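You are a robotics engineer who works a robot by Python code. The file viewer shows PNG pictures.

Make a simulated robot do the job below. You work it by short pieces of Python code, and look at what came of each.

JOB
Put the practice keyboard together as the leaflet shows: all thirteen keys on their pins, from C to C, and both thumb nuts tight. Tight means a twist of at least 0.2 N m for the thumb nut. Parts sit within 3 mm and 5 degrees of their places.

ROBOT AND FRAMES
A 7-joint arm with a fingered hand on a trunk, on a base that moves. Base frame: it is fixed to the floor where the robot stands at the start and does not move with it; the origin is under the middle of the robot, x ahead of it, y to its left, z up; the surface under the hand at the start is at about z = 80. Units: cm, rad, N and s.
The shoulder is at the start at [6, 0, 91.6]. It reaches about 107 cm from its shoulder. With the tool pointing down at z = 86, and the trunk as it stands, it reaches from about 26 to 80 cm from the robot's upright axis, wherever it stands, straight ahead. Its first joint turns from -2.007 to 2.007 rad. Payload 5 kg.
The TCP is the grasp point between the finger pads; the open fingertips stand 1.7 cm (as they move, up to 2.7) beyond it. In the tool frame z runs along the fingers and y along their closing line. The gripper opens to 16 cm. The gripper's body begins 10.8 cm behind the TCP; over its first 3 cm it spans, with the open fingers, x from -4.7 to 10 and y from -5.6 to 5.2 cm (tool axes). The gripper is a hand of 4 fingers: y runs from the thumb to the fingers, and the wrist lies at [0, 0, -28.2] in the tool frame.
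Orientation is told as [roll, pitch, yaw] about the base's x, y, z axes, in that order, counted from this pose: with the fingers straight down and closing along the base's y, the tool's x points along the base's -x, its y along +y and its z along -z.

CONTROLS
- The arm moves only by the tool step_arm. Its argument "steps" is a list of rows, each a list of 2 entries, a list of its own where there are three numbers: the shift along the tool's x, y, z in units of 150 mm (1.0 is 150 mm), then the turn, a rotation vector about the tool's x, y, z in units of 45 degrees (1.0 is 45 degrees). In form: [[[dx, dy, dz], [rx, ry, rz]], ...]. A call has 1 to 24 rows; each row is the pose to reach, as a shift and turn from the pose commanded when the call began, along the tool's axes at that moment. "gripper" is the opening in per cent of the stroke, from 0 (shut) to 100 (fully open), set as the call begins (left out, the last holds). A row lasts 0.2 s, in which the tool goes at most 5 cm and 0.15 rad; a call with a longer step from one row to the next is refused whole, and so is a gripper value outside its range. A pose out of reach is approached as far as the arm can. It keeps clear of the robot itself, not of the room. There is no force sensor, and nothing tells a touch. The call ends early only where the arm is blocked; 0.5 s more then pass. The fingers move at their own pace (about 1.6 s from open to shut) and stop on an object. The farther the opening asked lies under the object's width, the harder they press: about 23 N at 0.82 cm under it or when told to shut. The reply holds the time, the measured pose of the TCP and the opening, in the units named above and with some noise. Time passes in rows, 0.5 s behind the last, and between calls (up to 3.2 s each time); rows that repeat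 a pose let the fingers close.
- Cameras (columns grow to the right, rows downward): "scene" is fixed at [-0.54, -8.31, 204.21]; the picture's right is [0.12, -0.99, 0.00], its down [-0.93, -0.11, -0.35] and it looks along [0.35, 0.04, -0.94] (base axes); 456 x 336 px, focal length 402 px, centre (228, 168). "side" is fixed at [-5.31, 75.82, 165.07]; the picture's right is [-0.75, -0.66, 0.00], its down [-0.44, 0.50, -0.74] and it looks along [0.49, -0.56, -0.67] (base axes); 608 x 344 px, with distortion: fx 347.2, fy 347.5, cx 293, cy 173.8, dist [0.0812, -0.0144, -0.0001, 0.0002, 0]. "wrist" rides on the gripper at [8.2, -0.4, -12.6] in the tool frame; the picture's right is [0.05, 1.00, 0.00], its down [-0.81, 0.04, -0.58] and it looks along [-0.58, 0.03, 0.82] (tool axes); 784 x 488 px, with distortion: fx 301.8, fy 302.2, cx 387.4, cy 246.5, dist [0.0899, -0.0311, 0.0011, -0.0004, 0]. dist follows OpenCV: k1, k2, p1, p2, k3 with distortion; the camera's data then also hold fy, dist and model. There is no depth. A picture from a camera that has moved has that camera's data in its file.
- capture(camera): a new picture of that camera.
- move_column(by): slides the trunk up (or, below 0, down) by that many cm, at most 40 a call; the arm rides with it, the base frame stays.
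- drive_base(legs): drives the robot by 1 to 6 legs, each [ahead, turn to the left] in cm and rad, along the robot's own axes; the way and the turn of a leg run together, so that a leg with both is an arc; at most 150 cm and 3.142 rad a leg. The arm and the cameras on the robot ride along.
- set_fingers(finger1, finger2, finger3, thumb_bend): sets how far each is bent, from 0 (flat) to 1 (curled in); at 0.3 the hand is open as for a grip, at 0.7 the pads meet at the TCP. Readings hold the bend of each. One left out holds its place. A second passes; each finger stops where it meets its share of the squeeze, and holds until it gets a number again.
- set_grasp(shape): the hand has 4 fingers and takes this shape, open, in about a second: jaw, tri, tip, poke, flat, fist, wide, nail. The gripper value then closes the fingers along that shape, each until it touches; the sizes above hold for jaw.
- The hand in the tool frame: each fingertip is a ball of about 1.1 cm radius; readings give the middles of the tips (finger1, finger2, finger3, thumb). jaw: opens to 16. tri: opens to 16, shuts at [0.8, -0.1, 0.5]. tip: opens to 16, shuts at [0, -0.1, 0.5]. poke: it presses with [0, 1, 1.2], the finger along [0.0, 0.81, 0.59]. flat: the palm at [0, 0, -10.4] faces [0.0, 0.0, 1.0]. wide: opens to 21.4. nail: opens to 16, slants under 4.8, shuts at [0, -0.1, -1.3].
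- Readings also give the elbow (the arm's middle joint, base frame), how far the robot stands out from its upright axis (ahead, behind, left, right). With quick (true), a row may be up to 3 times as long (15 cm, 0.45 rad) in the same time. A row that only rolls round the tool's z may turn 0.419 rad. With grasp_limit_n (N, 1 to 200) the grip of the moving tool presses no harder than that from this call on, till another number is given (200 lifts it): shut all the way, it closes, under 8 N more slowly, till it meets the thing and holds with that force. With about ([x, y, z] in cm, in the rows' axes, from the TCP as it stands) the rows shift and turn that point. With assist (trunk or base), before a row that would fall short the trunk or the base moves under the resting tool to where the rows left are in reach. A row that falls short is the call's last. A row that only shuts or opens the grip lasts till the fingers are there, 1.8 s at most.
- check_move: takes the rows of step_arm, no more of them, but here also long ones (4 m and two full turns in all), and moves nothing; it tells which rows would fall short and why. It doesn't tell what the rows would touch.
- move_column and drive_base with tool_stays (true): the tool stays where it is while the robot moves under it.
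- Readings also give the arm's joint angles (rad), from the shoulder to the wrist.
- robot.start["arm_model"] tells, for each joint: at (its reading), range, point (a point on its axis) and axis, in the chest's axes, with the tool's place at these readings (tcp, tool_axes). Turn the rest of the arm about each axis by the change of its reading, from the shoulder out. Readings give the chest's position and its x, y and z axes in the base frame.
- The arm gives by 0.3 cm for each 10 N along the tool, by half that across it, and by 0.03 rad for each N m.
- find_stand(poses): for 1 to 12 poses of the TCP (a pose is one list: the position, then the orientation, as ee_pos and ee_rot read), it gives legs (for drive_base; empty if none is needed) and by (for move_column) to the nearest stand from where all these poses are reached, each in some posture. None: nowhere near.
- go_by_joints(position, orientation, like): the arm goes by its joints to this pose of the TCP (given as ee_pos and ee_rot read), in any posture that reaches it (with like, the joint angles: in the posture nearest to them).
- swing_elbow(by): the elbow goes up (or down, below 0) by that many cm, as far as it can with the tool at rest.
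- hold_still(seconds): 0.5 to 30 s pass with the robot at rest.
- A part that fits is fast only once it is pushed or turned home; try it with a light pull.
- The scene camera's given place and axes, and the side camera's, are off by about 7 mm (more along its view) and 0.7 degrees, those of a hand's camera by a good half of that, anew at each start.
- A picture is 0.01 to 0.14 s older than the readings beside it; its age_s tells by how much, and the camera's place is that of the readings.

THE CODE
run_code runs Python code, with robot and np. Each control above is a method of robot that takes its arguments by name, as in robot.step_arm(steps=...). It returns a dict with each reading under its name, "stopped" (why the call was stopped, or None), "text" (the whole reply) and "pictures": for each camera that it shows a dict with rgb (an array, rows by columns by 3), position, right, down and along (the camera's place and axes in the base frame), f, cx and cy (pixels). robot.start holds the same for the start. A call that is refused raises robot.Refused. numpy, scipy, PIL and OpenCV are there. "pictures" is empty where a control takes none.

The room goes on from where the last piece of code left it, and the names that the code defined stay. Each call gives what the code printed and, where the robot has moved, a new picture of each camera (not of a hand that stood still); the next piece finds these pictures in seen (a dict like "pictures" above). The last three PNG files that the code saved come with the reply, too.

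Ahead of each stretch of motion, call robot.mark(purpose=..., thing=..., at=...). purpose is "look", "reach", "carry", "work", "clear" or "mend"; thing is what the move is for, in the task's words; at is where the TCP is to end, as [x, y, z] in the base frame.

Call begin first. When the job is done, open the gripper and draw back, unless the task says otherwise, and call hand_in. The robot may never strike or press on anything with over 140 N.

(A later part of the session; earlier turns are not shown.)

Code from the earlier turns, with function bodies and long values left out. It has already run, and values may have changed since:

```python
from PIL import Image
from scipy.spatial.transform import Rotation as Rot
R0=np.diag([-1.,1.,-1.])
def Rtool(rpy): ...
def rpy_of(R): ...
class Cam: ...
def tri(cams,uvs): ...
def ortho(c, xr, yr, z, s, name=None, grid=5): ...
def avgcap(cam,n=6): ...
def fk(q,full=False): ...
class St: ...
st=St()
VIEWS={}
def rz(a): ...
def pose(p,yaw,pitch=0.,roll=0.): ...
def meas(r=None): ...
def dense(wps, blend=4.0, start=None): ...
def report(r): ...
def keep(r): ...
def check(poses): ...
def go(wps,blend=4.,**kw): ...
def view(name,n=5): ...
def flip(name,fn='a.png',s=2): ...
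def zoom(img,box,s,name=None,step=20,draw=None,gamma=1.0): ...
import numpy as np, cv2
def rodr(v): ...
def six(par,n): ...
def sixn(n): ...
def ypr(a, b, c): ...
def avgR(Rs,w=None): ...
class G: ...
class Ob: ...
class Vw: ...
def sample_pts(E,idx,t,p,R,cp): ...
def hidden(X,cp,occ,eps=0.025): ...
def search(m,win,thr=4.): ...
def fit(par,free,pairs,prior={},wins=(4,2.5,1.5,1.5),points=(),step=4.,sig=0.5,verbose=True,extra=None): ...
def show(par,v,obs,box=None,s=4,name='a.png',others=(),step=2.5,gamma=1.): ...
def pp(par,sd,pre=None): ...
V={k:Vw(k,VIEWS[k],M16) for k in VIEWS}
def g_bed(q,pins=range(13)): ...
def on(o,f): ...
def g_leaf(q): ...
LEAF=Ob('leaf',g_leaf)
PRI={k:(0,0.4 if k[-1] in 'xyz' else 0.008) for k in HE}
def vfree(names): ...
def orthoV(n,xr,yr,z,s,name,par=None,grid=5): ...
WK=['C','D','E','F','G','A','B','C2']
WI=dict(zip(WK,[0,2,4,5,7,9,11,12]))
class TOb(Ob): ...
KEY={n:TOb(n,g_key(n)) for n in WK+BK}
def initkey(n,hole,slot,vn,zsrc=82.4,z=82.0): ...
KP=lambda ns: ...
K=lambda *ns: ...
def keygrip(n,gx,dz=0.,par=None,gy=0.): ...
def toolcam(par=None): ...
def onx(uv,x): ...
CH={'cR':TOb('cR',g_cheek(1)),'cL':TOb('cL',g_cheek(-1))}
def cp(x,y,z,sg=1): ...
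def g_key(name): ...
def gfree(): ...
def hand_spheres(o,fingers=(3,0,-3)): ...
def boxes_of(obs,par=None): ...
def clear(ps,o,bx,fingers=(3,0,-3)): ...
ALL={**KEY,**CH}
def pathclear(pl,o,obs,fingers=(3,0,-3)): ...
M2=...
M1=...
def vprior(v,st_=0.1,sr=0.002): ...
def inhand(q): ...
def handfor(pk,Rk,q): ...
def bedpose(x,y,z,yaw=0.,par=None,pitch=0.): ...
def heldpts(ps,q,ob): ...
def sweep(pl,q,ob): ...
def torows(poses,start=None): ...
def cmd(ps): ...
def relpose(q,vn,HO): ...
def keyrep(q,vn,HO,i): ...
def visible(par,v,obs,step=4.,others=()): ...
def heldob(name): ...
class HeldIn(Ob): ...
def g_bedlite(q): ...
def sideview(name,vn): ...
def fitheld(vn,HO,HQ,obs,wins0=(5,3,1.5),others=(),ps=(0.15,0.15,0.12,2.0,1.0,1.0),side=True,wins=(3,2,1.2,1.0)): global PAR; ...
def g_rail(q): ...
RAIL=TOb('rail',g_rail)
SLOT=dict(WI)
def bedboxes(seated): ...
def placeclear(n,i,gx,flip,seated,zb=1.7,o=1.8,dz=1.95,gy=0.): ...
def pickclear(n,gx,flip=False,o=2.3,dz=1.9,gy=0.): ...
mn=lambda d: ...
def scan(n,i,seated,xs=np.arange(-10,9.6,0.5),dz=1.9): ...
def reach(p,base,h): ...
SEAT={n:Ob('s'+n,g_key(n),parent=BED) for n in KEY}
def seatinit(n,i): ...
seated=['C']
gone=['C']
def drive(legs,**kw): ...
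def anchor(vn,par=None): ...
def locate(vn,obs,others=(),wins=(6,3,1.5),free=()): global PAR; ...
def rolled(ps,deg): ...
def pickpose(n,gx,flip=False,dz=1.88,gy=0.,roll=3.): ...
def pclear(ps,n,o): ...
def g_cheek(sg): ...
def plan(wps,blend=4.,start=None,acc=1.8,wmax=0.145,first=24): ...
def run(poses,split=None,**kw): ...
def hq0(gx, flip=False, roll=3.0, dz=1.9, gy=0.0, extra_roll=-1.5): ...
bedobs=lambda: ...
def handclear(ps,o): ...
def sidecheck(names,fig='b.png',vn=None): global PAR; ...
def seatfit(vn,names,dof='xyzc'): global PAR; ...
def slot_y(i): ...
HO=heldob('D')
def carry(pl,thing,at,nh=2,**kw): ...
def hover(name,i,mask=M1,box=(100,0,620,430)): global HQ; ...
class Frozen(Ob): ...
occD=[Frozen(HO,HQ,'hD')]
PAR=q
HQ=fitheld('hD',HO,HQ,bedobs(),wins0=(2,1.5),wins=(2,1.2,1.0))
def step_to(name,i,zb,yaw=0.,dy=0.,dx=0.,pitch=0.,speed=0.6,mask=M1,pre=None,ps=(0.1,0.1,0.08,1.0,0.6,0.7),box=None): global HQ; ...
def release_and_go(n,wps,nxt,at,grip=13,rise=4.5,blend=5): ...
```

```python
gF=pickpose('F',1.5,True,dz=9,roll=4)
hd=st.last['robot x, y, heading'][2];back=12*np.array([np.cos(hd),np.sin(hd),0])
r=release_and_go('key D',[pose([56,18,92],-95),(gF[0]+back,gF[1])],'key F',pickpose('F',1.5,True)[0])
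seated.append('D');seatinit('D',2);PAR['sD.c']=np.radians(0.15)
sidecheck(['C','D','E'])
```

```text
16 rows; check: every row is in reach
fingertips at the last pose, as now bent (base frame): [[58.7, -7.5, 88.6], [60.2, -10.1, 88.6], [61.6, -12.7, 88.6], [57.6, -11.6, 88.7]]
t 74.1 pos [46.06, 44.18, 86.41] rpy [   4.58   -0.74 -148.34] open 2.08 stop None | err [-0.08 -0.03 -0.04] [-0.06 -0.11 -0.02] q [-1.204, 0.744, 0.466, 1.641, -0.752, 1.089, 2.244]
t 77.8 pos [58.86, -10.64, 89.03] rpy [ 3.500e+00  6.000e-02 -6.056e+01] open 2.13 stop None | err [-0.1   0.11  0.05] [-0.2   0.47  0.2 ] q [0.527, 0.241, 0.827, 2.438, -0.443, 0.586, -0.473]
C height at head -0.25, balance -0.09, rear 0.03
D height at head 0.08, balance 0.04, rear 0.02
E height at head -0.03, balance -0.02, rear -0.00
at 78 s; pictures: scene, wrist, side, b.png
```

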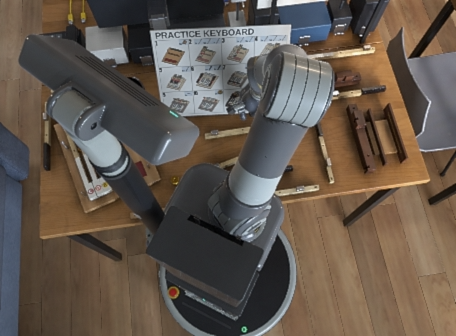

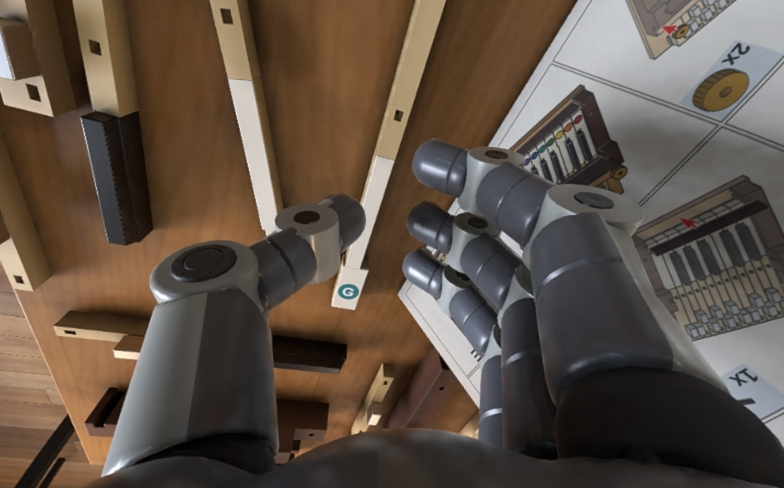

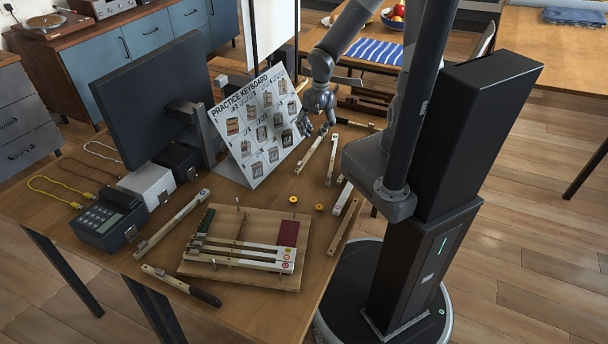

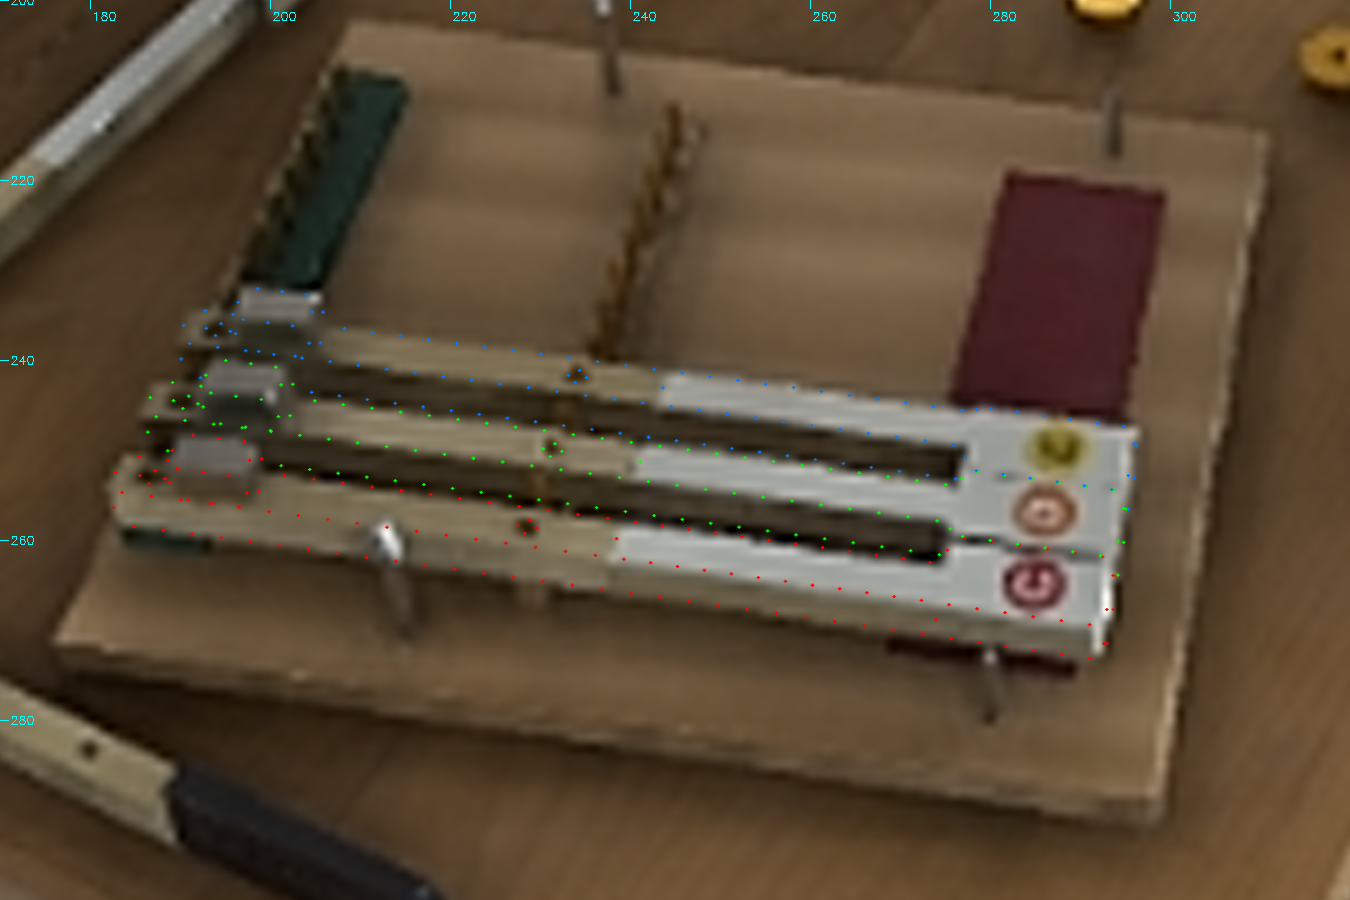

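```python
view('pG0',4);V['pG0']=Vw('pG0',VIEWS['pG0'],M2)
locate('pG0',K('F','G','k2','C2','k3','k1')+[LEAF],free=['G','k1'])
r=drive([[-12,0]])
view('pF',4);V['pF']=Vw('pF',VIEWS['pF'],M2)
locate('pF',K('F','G','k2','C2','k3','k1')+[RAIL],free=['F'])
def descend(n,g,name,obs,o=2.1,slow=1.6,free=None):
    print('clear',pclear(g,n,o))
    pl=plan([(g[0]+[0,0,3],g[1]),(g[0]-[0,0,0.1],g[1],slow)],blend=1);r=check(pl)
    if 'every row' not in r['text']: return
    run(pl);view(name,3);V[name]=Vw(name,VIEWS[name],M2)
    locate(name,obs,wins=(4,2,1.3),free=free or [n]);pk,Rk=ALL[n].T(PAR);print('TCP in part frame',np.round(Rk.T@(st.p-pk),2),'rpy',np.round(np.degrees(rpy_of(st.R)),2))
descend('F',pickpose('F',1.5,True,roll=4,dz=1.92,gy=0.15),'gF',K('F','G','k2','C2','k3'))
```

```text
pG0/F n=126 med 0.19 in0.5 0.98;  pG0/G n=187 med 0.12 in0.5 0.90;  pG0/k2 n=147 med 0.23 in0.5 0.82;  pG0/C2 n=63 med 0.28 in0.5 0.71;  pG0/k3 n=49 med 0.15 in0.5 0.92;  pG0/k1 n=120 med 0.32 in0.5 0.67;  pG0/leaf n=65 med 0.19 in0.5 0.98;
moved {'G.x': 0.02, 'G.y': 0.01, 'G.c': -0.0, 'k1.x': -0.03, 'k1.y': -0.07, 'k1.c': -0.35}
pG0~x=0.023(0.008) pG0~y=-0.051(0.008) pG0~z=0.009(0.008) pG0~a=0.106(0.030) pG0~b=-0.148(0.037) pG0~c=0.159(0.020)
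anchor shift [0.02  0.053 0.116] rot [-0.02  0.34  0.35]
t 79.0 pos [47.72, -6.69, 89.04] rpy [  3.5    0.   -60.68] open 2.13 stop None | err [-0.85 -0.14 -0.06] [-0.23  0.1   0.08] q [0.524, 0.239, 0.824, 2.438, -0.445, 0.586, -0.468]
[17.88  -6.72  -0.337] [ 7.5   -2.32  -0.343] None
  pF/F n=265 med 0.21 in0.5 0.81;  pF/G n=154 med 0.20 in0.5 0.85;  pF/k2 n=162 med 0.15 in0.5 0.89;  pF/C2 n=178 med 0.28 in0.5 0.85;  pF/k3 n=122 med 0.38 in0.5 0.61;  pF/k1 n=104 med 0.23 in0.5 0.81;
moved {'F.x': 0.01, 'F.y': -0.01, 'F.c': 0.0}
pF~x=-0.029(0.008) pF~y=0.039(0.007) pF~z=0.017(0.006) pF~a=-0.088(0.022) pF~b=-0.099(0.040) pF~c=0.027(0.017)
anchor shift [-0.896 -0.203 -0.03 ] rot [-0.31  0.04  0.04]
clear {'k2': (0.57, 'T')}
5 rows; check: every row is in reach
fingertips at the last pose, as now bent (base frame): [[47.9, -3.2, 81.4], [49.3, -5.8, 81.4], [50.9, -8.4, 81.4], [45.6, -7.9, 81.2]]
t 80.4 pos [47.42, -6.85, 81.98] rpy [  3.78   0.   -60.79] open 2.18 stop None | err [-0.1   0.    0.18] [-0.11  0.19 -0.03] q [0.258, 0.421, 0.541, 2.457, -0.691, 0.363, -0.138]
  gF/F n=314 med 0.19 in0.5 0.76;  gF/G n=185 med 0.30 in0.5 0.77;  gF/k2 n=164 med 0.23 in0.5 0.74;  gF/C2 n=124 med 0.46 in0.5 0.58;  gF/k3 n=191 med 0.22 in0.5 0.73;
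moved {'F.x': -0.01, 'F.y': 0.01, 'F.c': 0.0}
gF~x=0.049(0.003) gF~y=-0.039(0.004) gF~z=-0.025(0.003) gF~a=0.053(0.017) gF~b=-0.028(0.024) gF~c=0.103(0.013)
anchor shift [0.021 0.008 0.193] rot [-0.13  0.14  0.1 ]
TCP in part frame [1.49 0.13 2.01] rpy [ 3.820e+00 -4.000e-02 -6.067e+01]
at 80 s; pictures: scene, wrist, side
```

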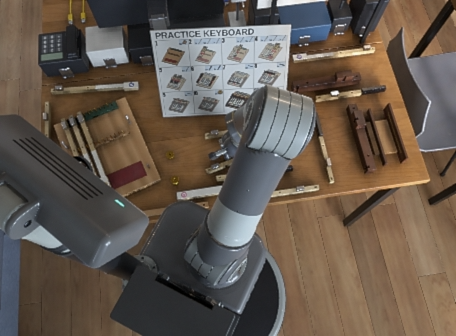

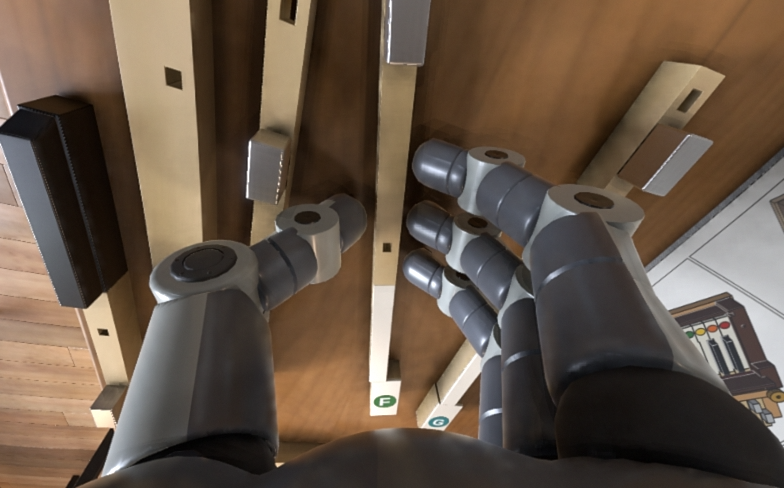

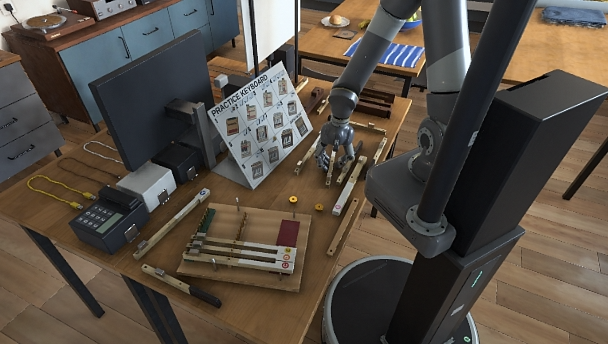

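```python
def hq_now(n,extra=0.,hy=-0.25,par=None):
    pk,Rk=ALL[n].T(par or PAR);Rl=st.R@R0;t=Rl.T@(pk-st.p);R=ypr(np.radians(extra),0,0)@Rl.T@Rk
    c=R@np.array([0,-0.49 if n=='C2' else 0,0]);t[1]=hy-c[1];t[2]+=0.08
    a=Rot.from_matrix(R).as_euler('xyz');q=dict(PAR);q.update(dict(zip(sixn('H.'),[*t,*a])));print('expected in hand',np.round(t,2),np.round(np.degrees(a),1));return q
def carry_key(n,i,mid,zb=3.5,rise=7,yaw=0.,extra=-0.7,blend=4,label=None,**kw):
    global HO,HQ
    HO=heldob(n);HQ=hq_now(n,extra);SLOT[n]=i
    hv=handfor(*bedpose(0,slot_y(i),zb,yaw),HQ)
    wps=[(st.p+[0,0,rise],st.R)]+mid+[(hv[0]+[0,0,3],hv[1]),(*hv,2.0)]
    pl=plan(wps,blend=blend,first=22);print(plan.split);r=check(pl);sweep(pl,HQ,HO)
    if 'every row' not in r['text']: return
    carry(pl,label or 'key '+n,hv[0]-[0,0,2]);gone.append(n);hover('h'+n,i,**kw)
carry_key('F',5,[pose([50,17,92],-100,0,3)])
```

```text
expected in hand [ 1.48 -0.25 -1.94] [  4.5  -0.  179.9]
[16]
16 rows; check: every row is in reach
fingertips at the last pose, as now bent (base frame): [[52.0, 40.6, 88.0], [49.5, 39.0, 88.0], [47.0, 37.4, 88.0], [47.3, 42.6, 87.9]]
held part/hand to leaflet 9.2, to shoulder axis 27.3
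t 85.0 pos [48.32, 40.76, 88.29] rpy [   4.35    0.46 -148.45] open 0.86 stop None | err [ 0.02  0.   -0.14] [ 0.4  -0.34  0.02] q [-0.951, 0.696, 0.452, 1.656, -0.745, 1.075, 1.99]
  hF/H n=414 med 0.44 in0.5 0.55;  hF/bed n=287 med 0.22 in0.5 0.80;  hF/sC n=309 med 0.69 in0.5 0.27;  hF/sE n=257 med 0.22 in0.5 0.80;  hF/sD n=312 med 0.39 in0.5 0.74;  hF/k5 n=196 med 0.27 in0.5 0.74;  hFs/H n=128 med 0.23 in0.5 0.90;
H.x=1.476(0.007) H.y=-0.261(0.014) H.z=-1.888(0.010) H.a=4.915(0.346) H.b=-0.143(0.041) H.c=180.542(0.046) hF~x=-0.010(0.005) hF~y=0.061(0.004) hF~z=0.028(0.004) hF~a=0.084(0.019) hF~b=-0.048(0.021) hF~c=0.004(0.016)
hole [0.151 0.08  3.465] slot [0.149 0.209 3.584] head [ 0.153 -0.116  3.286] rpy [ 0.62 -0.59  0.64]
anchor shift [ 0.077  0.114 -0.072] rot [ 0.47 -0.33 -0.01]
at 85 s; pictures: scene, wrist, side, a.png, b.png
```

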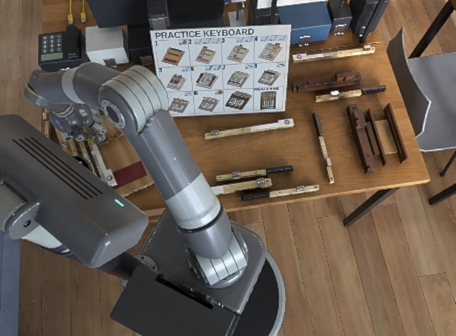

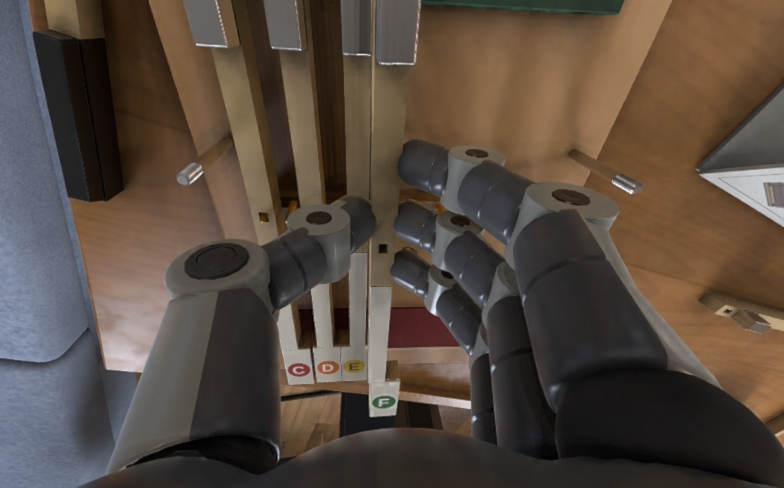

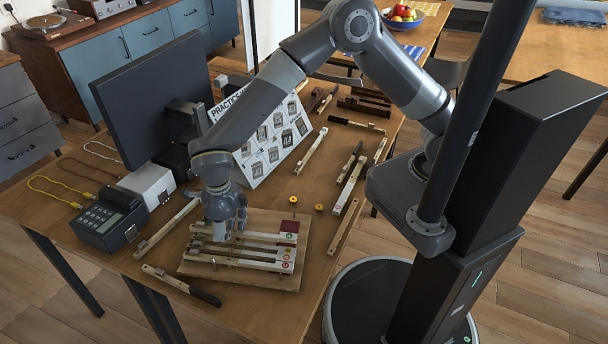

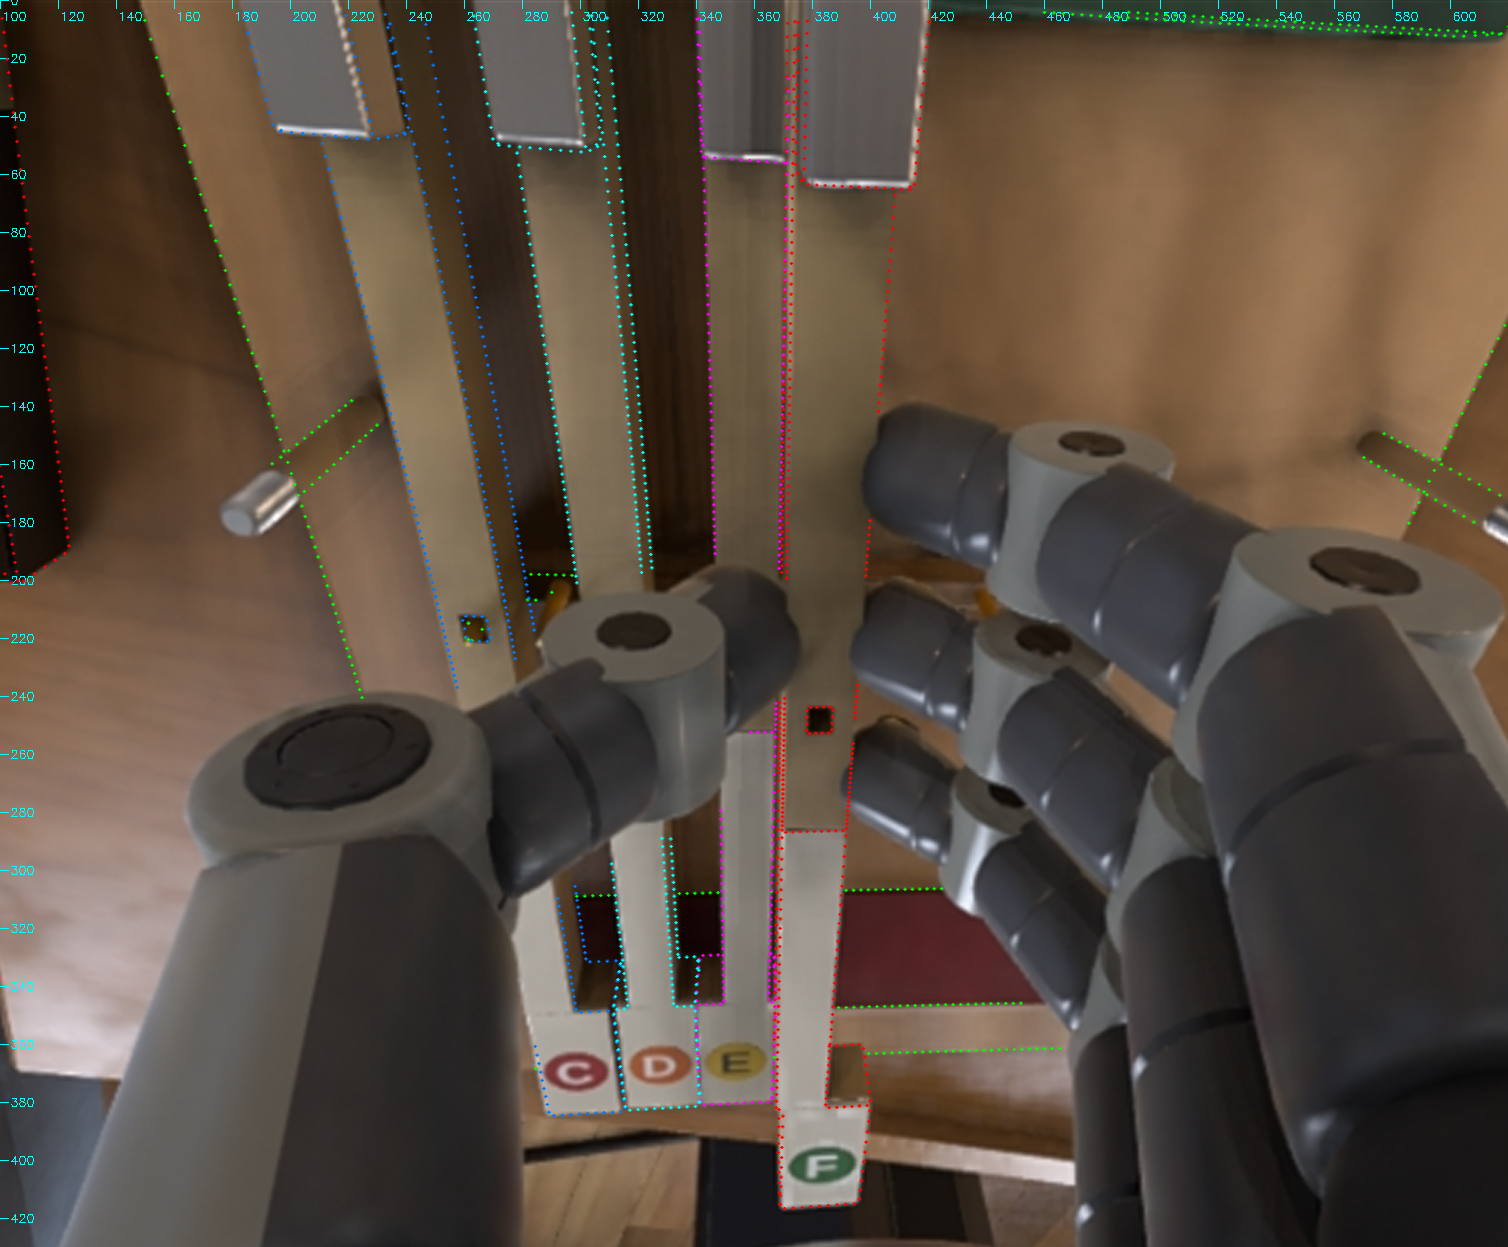

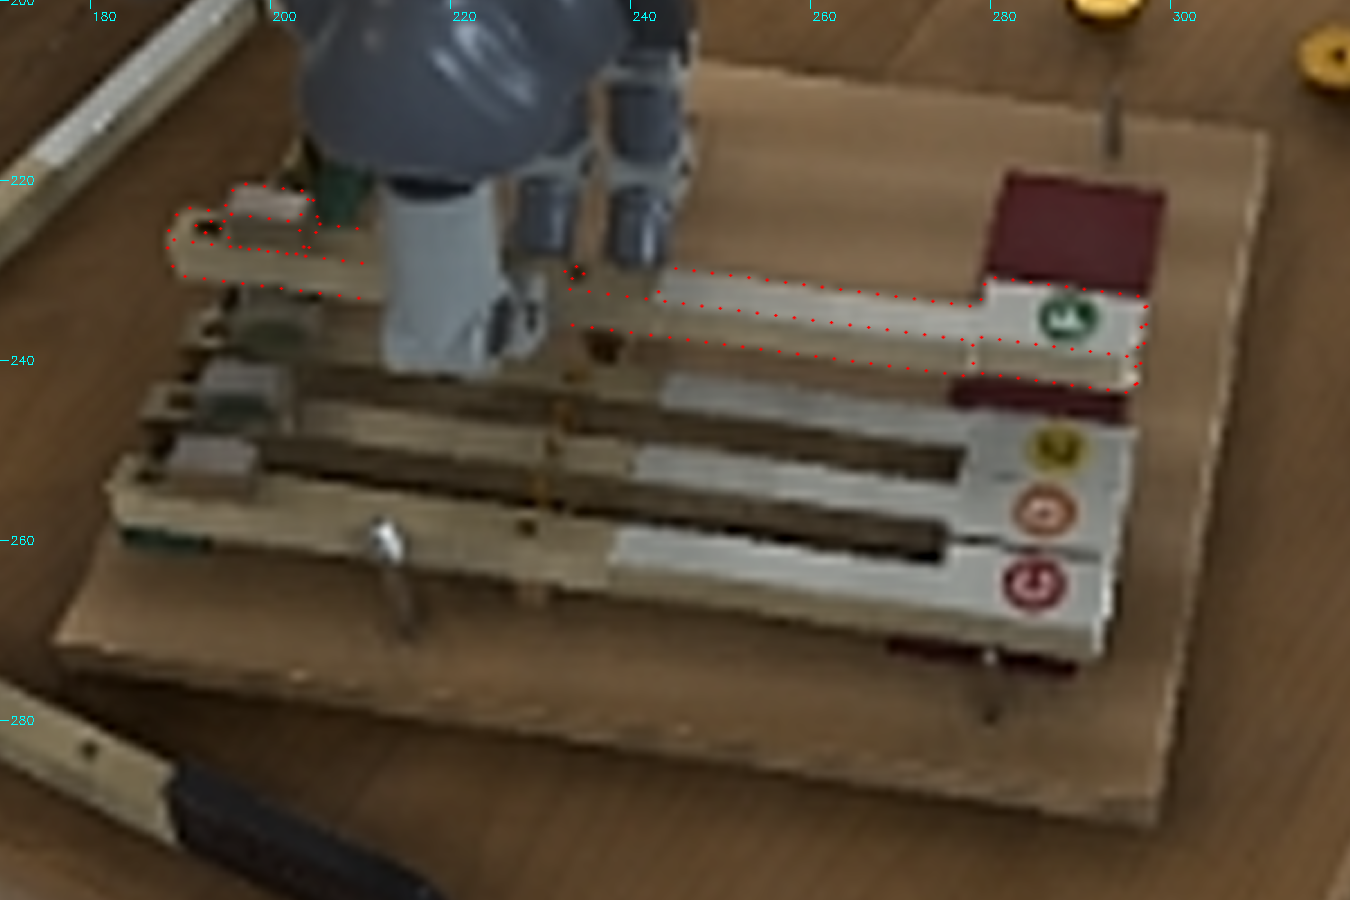

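```python
def g_key(name):
    def gf(q):
        g=G();w=q['k_w']/2;H=q['k_H'];p=q['b_p'];Wd=12*p/7;ww=q['k_ww']/2
        if name in WI:
            k=WK.index(name);c=p/2-(k+0.5)*Wd+WI[name]*p+q.get('ho_'+name,0.);y0=c-q['k_hw']/2;y1=c+q['k_hw']/2
            if name=='C2':
                g.box(q['k_xw'],q['k_xb'],y0,y1,0,H,skip=('x0',));g.box(q['k_xf'],q['k_xw'],y0,y1,0,H,skip=('bx1',))
            else:
                g.box(q['k_xw'],q['k_xb'],-w,w,0,H,skip=('x0',));g.box(q['k_xh'],q['k_xw'],-w,w,0,H,skip=('x0','bx1','v'))
                g.box(q['k_xf'],q['k_xh'],y0,y1,0,H,skip=('tx1',))
                if name in 'DEGAB':g.seg((q['k_xh'],w,H),(q['k_xh'],y1,H))
                if name in 'CDFGA':g.seg((q['k_xh'],-w,H),(q['k_xh'],y0,H))
            g.box(q['k_wx'],q['k_wx']+q['k_wl'],-ww,ww,H,H+q['k_wh'],w=0.6,wb=0.3)
        else:
            g.box(q['k_bx1'],q['k_xb'],-w,w,0,H,skip=('x0',));g.box(q['k_bx0'],q['k_bx1'],-w,w,0,H,w=0.6,skip=('x1',))
            g.box(q['k_bx2'],q['k_bx3'],-q['k_bw']/2,q['k_bw']/2,H,H+q['k_bh'],wb=0,w=0.8)
            g.box(q['k_wxb'],q['k_wxb']+q['k_wl'],-ww,ww,H,H+q['k_wh'],w=0.6,wb=0.3)
        h=q['k_hole']/2
        g.rect(-q['k_holel']/2,q['k_holel']/2,-h,h,H,w=1.5);g.rect(q['b_d']-q['k_slot']/2,q['b_d']+q['k_slot']/2,-h,h,H,w=1.5)
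        return g
    return gf
for n in KEY: KEY[n].gf=g_key(n);SEAT[n].gf=g_key(n)
HO=heldob('F')
q,sd=fit(PAR,['ho_F','ho_G','ho_D','ho_C','ho_A','ho_B','ho_E'],[(V['gF'],K('F','G')),(V['pF'],K('F','G')),(V['pG0'],K('G')),(V['w0'],K('F','G','D','C','B','E'),[CH['cL']]),(V['pC'],K('F')),(V['pD'],K('D')),(V['L1'],K('C','D')),(V['K2'],K('A')),(V['hE'],K('A')),(V['hD'],[SEAT['C'],SEAT['E']],occD)],{},wins=(2,1.3,1),step=1.5);pp(q,sd)
Image.fromarray(np.hstack([zoom(V['hF'].img,(330,325,410,425),10),zoom(V['gF'].img,(350,325,430,425),10)])).save('a.png');zoom(V['pC'].img,(0,10,160,120),9,'b.png')
```

```text
gF/F n=826 med 0.18 in0.5 0.77;  gF/G n=485 med 0.30 in0.5 0.76;  pF/F n=706 med 0.22 in0.5 0.82;  pF/G n=424 med 0.21 in0.5 0.84;  pG0/G n=501 med 0.11 in0.5 0.86;  w0/F n=434 med 0.16 in0.5 0.78;  w0/G n=241 med 0.16 in0.5 0.77;  w0/D n=512 med 0.34 in0.5 0.73;  w0/C n=511 med 0.10 in0.5 0.92;  w0/B n=317 med 0.31 in0.5 0.81;  w0/E n=265 med 0.30 in0.5 0.75;  pC/F n=171 med 0.35 in0.5 0.64;  pD/D n=755 med 0.34 in0.5 0.66;  L1/C n=40 med 0.16 in0.5 0.97;  L1/D n=154 med 0.38 in0.5 0.68;  K2/A n=398 med 0.27 in0.5 0.77;  hE/A n=463 med 0.22 in0.5 0.84;  hD/sC n=536 med 0.25 in0.5 0.76;  hD/sE n=397 med 0.16 in0.5 0.83;
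ho_F=0.010(0.003) ho_G=0.012(0.005) ho_D=-0.013(0.005) ho_C=0.003(0.007) ho_A=0.032(0.007) ho_B=-0.004(0.036) ho_E=0.013(0.009)
at 85 s; pictures: a.png, b.png
```

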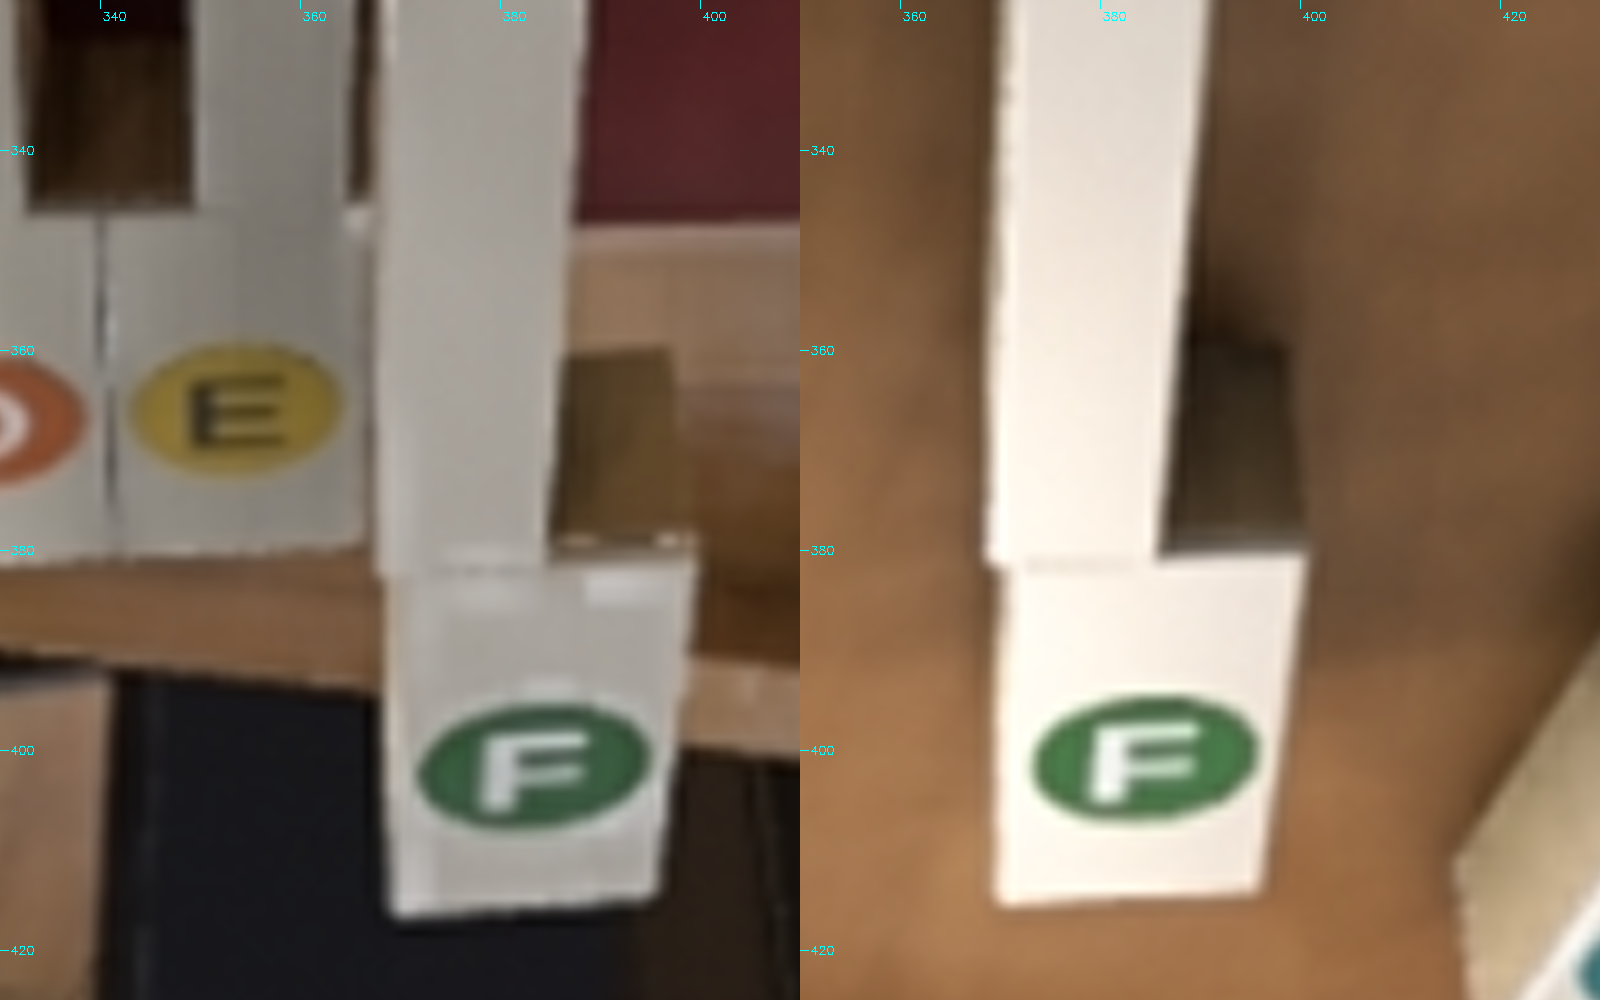

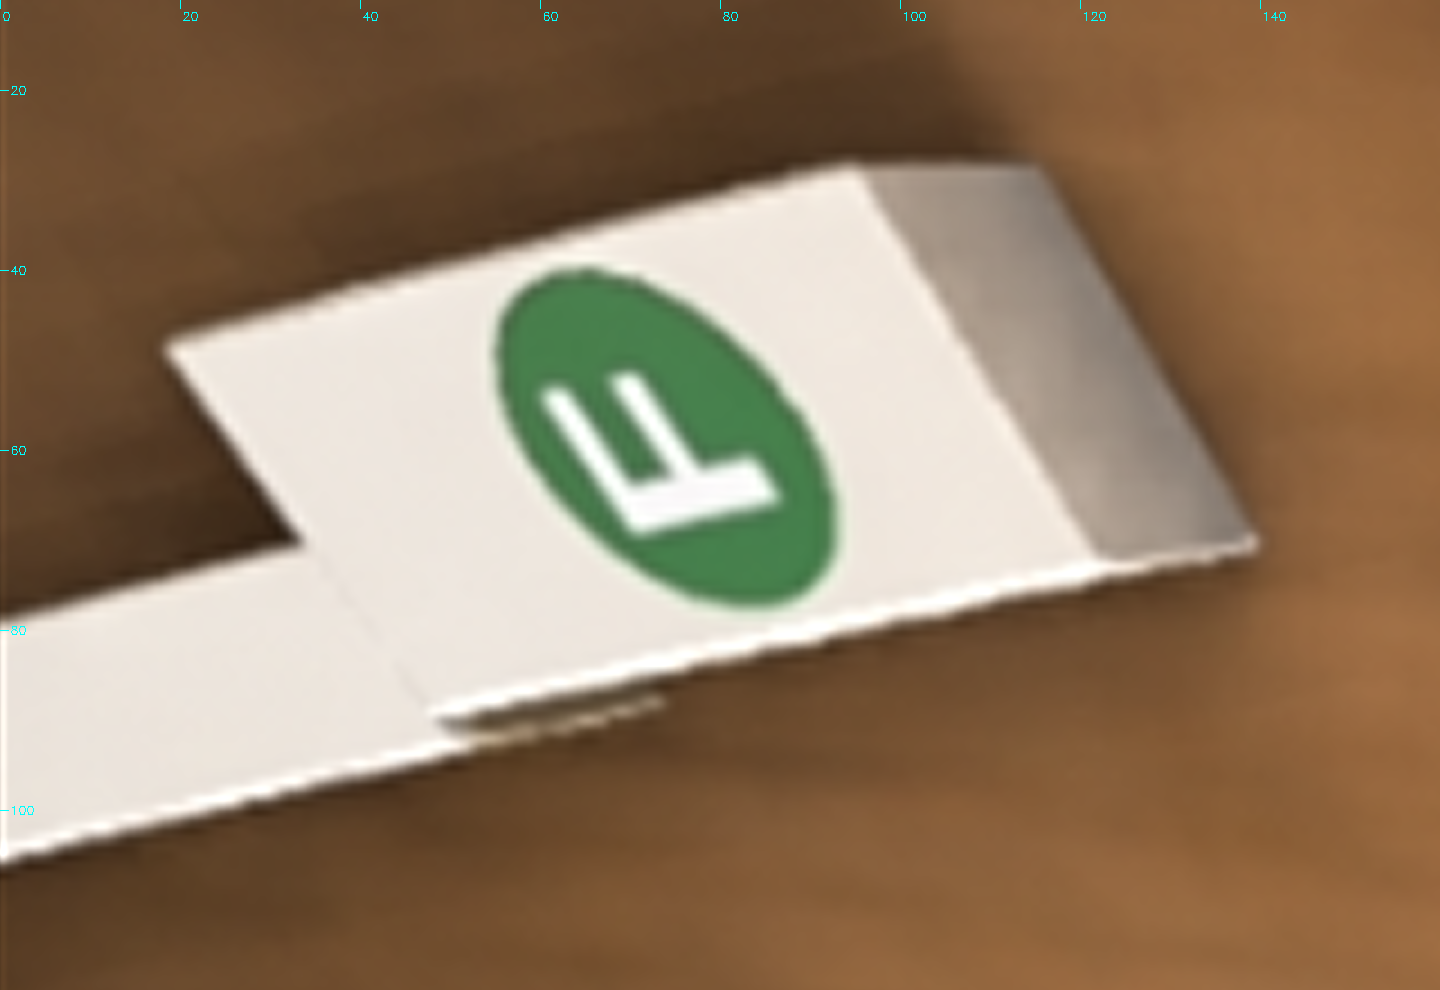

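```python
def fitheld(vn,HO,HQ,obs,wins0=(5,3,1.5),others=(),ps=(0.15,0.15,0.12,2.0,1.0,1.0),side=True,wins=(3,2,1.2,1.0),loose=()):
    global PAR
    v=V[vn];q=dict(PAR);q.update({k:HQ[k] for k in sixn('H.')})
    q,sd=fit(q,vfree([vn]),[(v,obs,[HO]+list(others))],PRI,wins=wins0,verbose=False)
    pri={k:(HQ[k],s_ if k[-1] in 'xyz' else np.radians(s_)) for k,s_ in zip(sixn('H.'),ps)}
    lf=KP(['s'+n for n in loose]);pri.update({k:(PAR[k],0.04 if k[-1]!='c' else 0.004) for k in lf})
    pairs=[(v,[HO]+obs,others)]
    if side:
        PAR.update({k:q.get(k,0.) for k in sixn(vn+'~')})
        if vn+'s' not in V: sideview(vn+'s',vn)
        pairs.append((V[vn+'s'],[HeldIn(HO,vn)],[o for o in obs if o.name.startswith('s')]))
    q,sd=fit(q,sixn('H.')+vfree([vn])+lf,pairs,{**PRI,**pri},wins=wins,step=2.5,verbose=False);pp(q,sd,('H.',vn))
    print(' '.join('%s:%.2f'%(m['o'].name,np.median(abs(r_[m['ww']>0]))) for m,r_ in zip(fit.M,fit.R) if (m['ww']>0).any()))
    PAR.update({k:q.get(k,0.) for k in sixn(vn+'~')+lf})
    for n in loose:
        y=q['s%s.y'%n]-slot_y(SLOT[n]);c=q['s%s.c'%n];print('  %s x %.2f | y: front %.2f, -12.5 %.2f, hole %.2f, slot %.2f'%(n,q['s%s.x'%n],y-17.5*c,y-12.5*c,y,y+11.7*c))
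    return q
def near(i,k=3): return [n for n in seated if abs(SLOT[n]-i)<=k]
def hover(name,i,mask=M1,box=(100,0,620,430),loose=None):
    global HQ
    if name not in V: view(name,5);V[name]=Vw(name,VIEWS[name],mask)
    HQ=fitheld(name,HO,HQ,bedobs(),wins0=(8,5,3,1.5),ps=(0.3,0.2,0.15,2.5,1.2,1.5),wins=(5,3,2,1.2,1.0),loose=near(i,5) if loose is None else loose);keyrep(HQ,name,HO,i);anchor(name)
    show(HQ,V[name],[HO]+bedobs(),box,2.7,'a.png',step=4)
def step_to(name,i,zb,yaw=0.,dy=0.,dx=0.,pitch=0.,speed=0.6,mask=M1,pre=None,ps=(0.1,0.1,0.08,1.0,0.6,0.7),box=None,hb=(310,330,440,415)):
    global HQ
    tg=handfor(*bedpose(dx,slot_y(i)+dy,zb,yaw,pitch=pitch),HQ);print('hand clearance',handclear(tg,1.0))
    w=[(*tg,speed)]
    if pre is not None: w=[(*handfor(*bedpose(dx,slot_y(i)+dy,pre,yaw,pitch=pitch),HQ),speed)]+w
    run(plan(w,blend=0.2))
    view(name,5);V[name]=Vw(name,VIEWS[name],mask)
    HQ=fitheld(name,HO,HQ,bedobs(),wins0=(4,2,1.5),ps=ps,wins=(2.5,1.5,1.2,1.0),loose=near(i,2));keyrep(HQ,name,HO,i);anchor(name)
    a=show(HQ,V[name],[HO]+bedobs(),box or (270,0,500,430),2.4,None,step=5);b=show(HQ,V[name+'s'],[HeldIn(HO,name)],(175,205,305,285),6,None,step=3)
    c=zoom(V[name].img,hb,6,None)
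    b=np.vstack([b,c]);Hh=max(a.shape[0],b.shape[0]);pad=lambda x:np.pad(x,((0,Hh-x.shape[0]),(0,0),(0,0)))
    Image.fromarray(np.hstack([pad(a),pad(b)])).save('a.png')
hover('hF',5)
step_to('hF2',5,2.55,yaw=0.2,dy=-0.03,dx=0.1)
```

```text
H.x=1.474(0.007) H.y=-0.262(0.014) H.z=-1.885(0.010) H.a=4.959(0.347) H.b=-0.148(0.041) H.c=180.547(0.046) hF~x=-0.012(0.008) hF~y=0.052(0.011) hF~z=0.033(0.004) hF~a=0.121(0.037) hF~b=-0.064(0.023) hF~c=0.030(0.026)
H:0.43 bed:0.20 sC:0.15 sE:0.19 sD:0.17 k5:0.26 H:0.24
  C x -0.07 | y: front 0.02, -12.5 0.02, hole 0.03, slot 0.04
  E x 0.05 | y: front -0.01, -12.5 -0.01, hole -0.01, slot -0.00
  D x 0.05 | y: front -0.10, -12.5 -0.08, hole -0.02, slot 0.03
hole [0.147 0.076 3.472] slot [0.146 0.212 3.599] head [ 0.149 -0.13   3.282] rpy [ 0.69 -0.62  0.67]
anchor shift [-0.003 -0.009  0.005] rot [ 0.04 -0.02  0.03]
hand clearance {'pins': (0.8, 'T'), 'E': (0.81, 'T')}
t 85.6 pos [48.56, 40.62, 87.43] rpy [   4.93   -0.29 -148.91] open 0.86 stop None | err [ 0.16 -0.15  0.01] [-0.07  0.18  0.02] q [-0.962, 0.719, 0.442, 1.644, -0.752, 1.084, 1.995]
H.x=1.476(0.007) H.y=-0.258(0.013) H.z=-1.887(0.010) H.a=4.852(0.320) H.b=-0.140(0.040) H.c=180.535(0.045) hF2~x=-0.068(0.005) hF2~y=0.025(0.003) hF2~z=0.087(0.004) hF2~a=0.179(0.017) hF2~b=0.059(0.018) hF2~c=-0.148(0.015)
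H:0.44 bed:0.17 sC:0.17 sE:0.11 sD:0.16 k5:0.28 H:0.22
  E x 0.05 | y: front -0.02, -12.5 -0.02, hole -0.01, slot -0.00
hole [ 0.121 -0.123  2.707] slot [ 0.121 -0.1    2.66 ] head [ 0.121 -0.159  2.776] rpy [0.07 0.23 0.11]
anchor shift [ 0.076 -0.067  0.153] rot [ 0.04  0.28 -0.07]
at 86 s; pictures: scene, wrist, side, a.png
```

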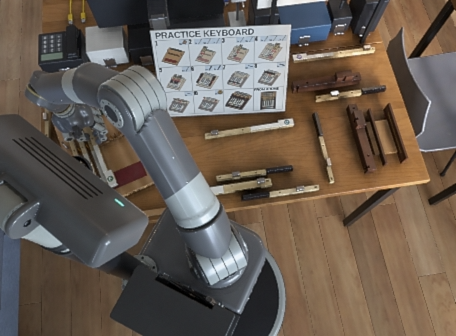

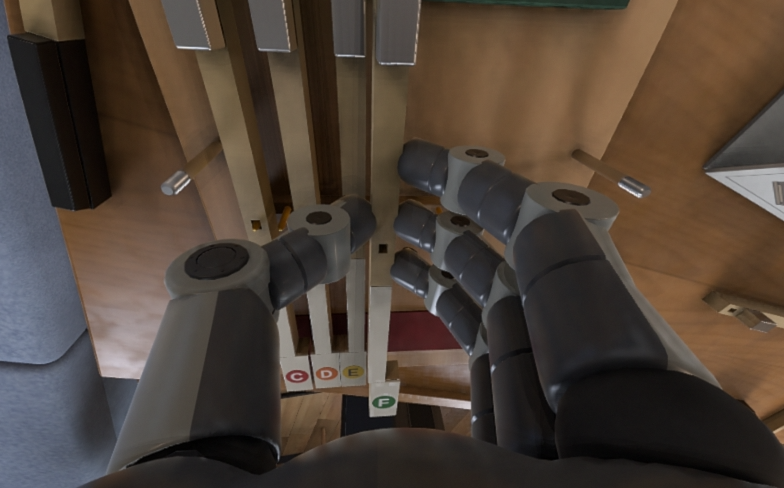

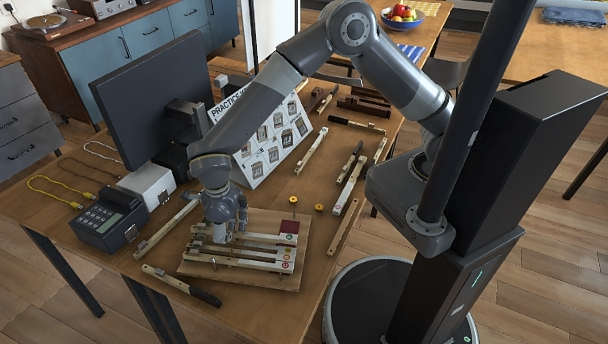

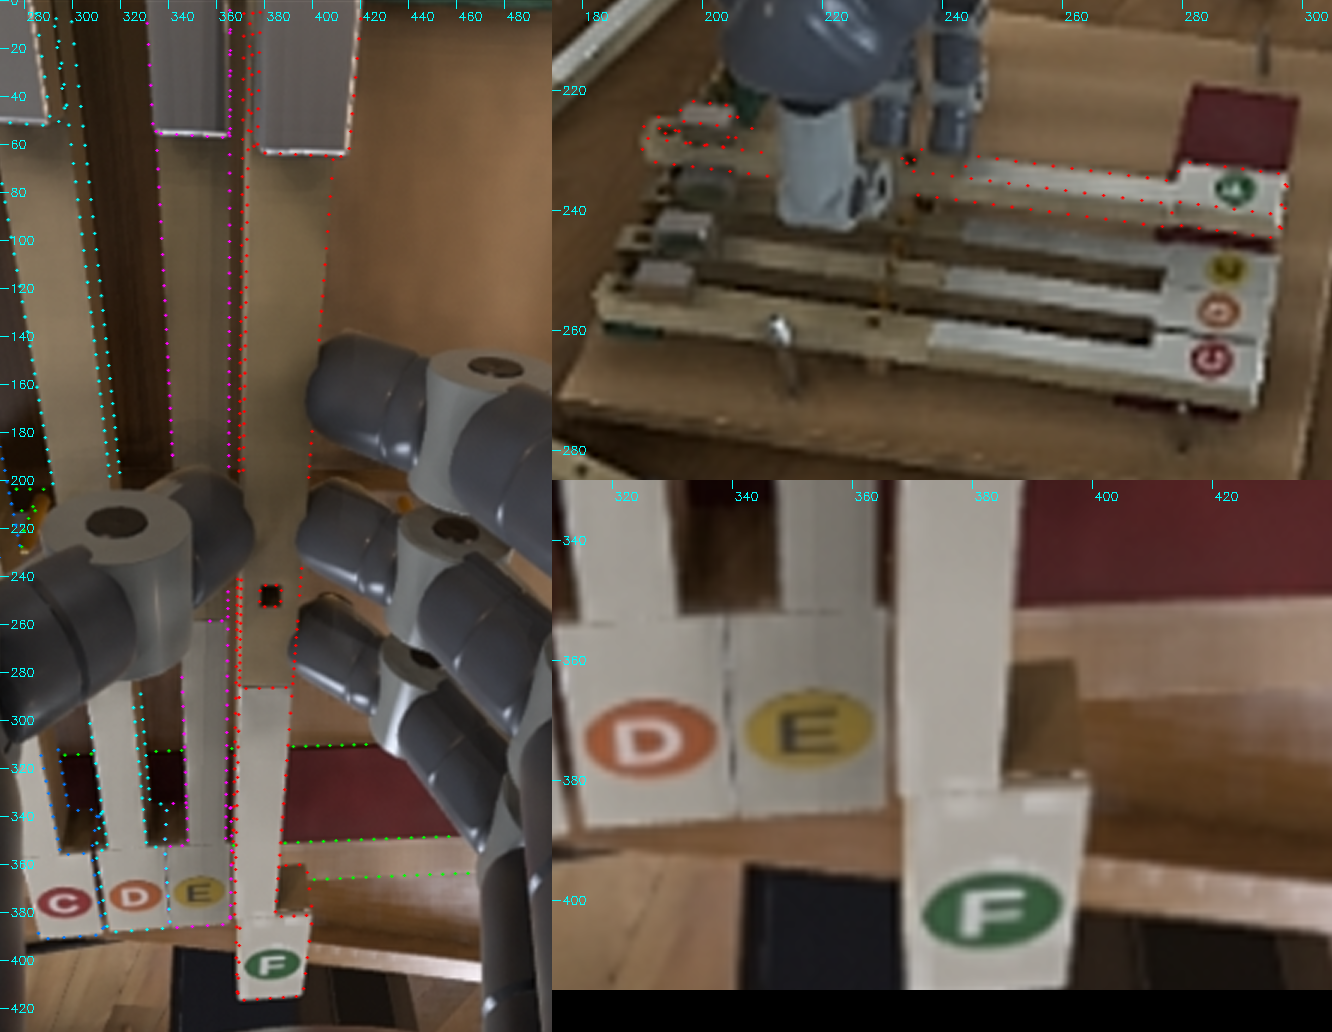

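```python
step_to('hF3',5,1.62,yaw=0.2,dy=-0.025,dx=0.1,pre=2.45,speed=0.4)
```

```text
hand clearance {'pins': (0.29, 'T'), 'E': (-0.11, 'T'), 'D': (0.89, 'T')}
t 86.6 pos [48.28, 40.79, 86.81] rpy [ 4.7600e+00 -1.1000e-01 -1.4891e+02] open 0.89 stop None | err [-0.12  0.02  0.32] [0.07 0.07 0.01] q [-0.967, 0.73, 0.436, 1.646, -0.75, 1.061, 2.009]
H.x=1.477(0.006) H.y=-0.242(0.014) H.z=-1.878(0.010) H.a=4.934(0.355) H.b=-0.123(0.040) H.c=180.531(0.051) hF3~x=-0.029(0.005) hF3~y=0.020(0.003) hF3~z=-0.065(0.003) hF3~a=-0.064(0.017) hF3~b=-0.025(0.018) hF3~c=-0.030(0.015)
H:0.60 bed:0.16 sC:0.19 sE:0.35 sD:0.15 k5:0.26 H:0.22
  E x 0.06 | y: front -0.00, -12.5 -0.00, hole -0.01, slot -0.01
hole [0.073 0.052 1.893] slot [0.073 0.09  1.885] head [ 0.073 -0.006  1.903] rpy [0.12 0.04 0.19]
anchor shift [-0.068  0.064  0.262] rot [ 0.03  0.04 -0.01]
at 87 s; pictures: scene, wrist, side, a.png
```

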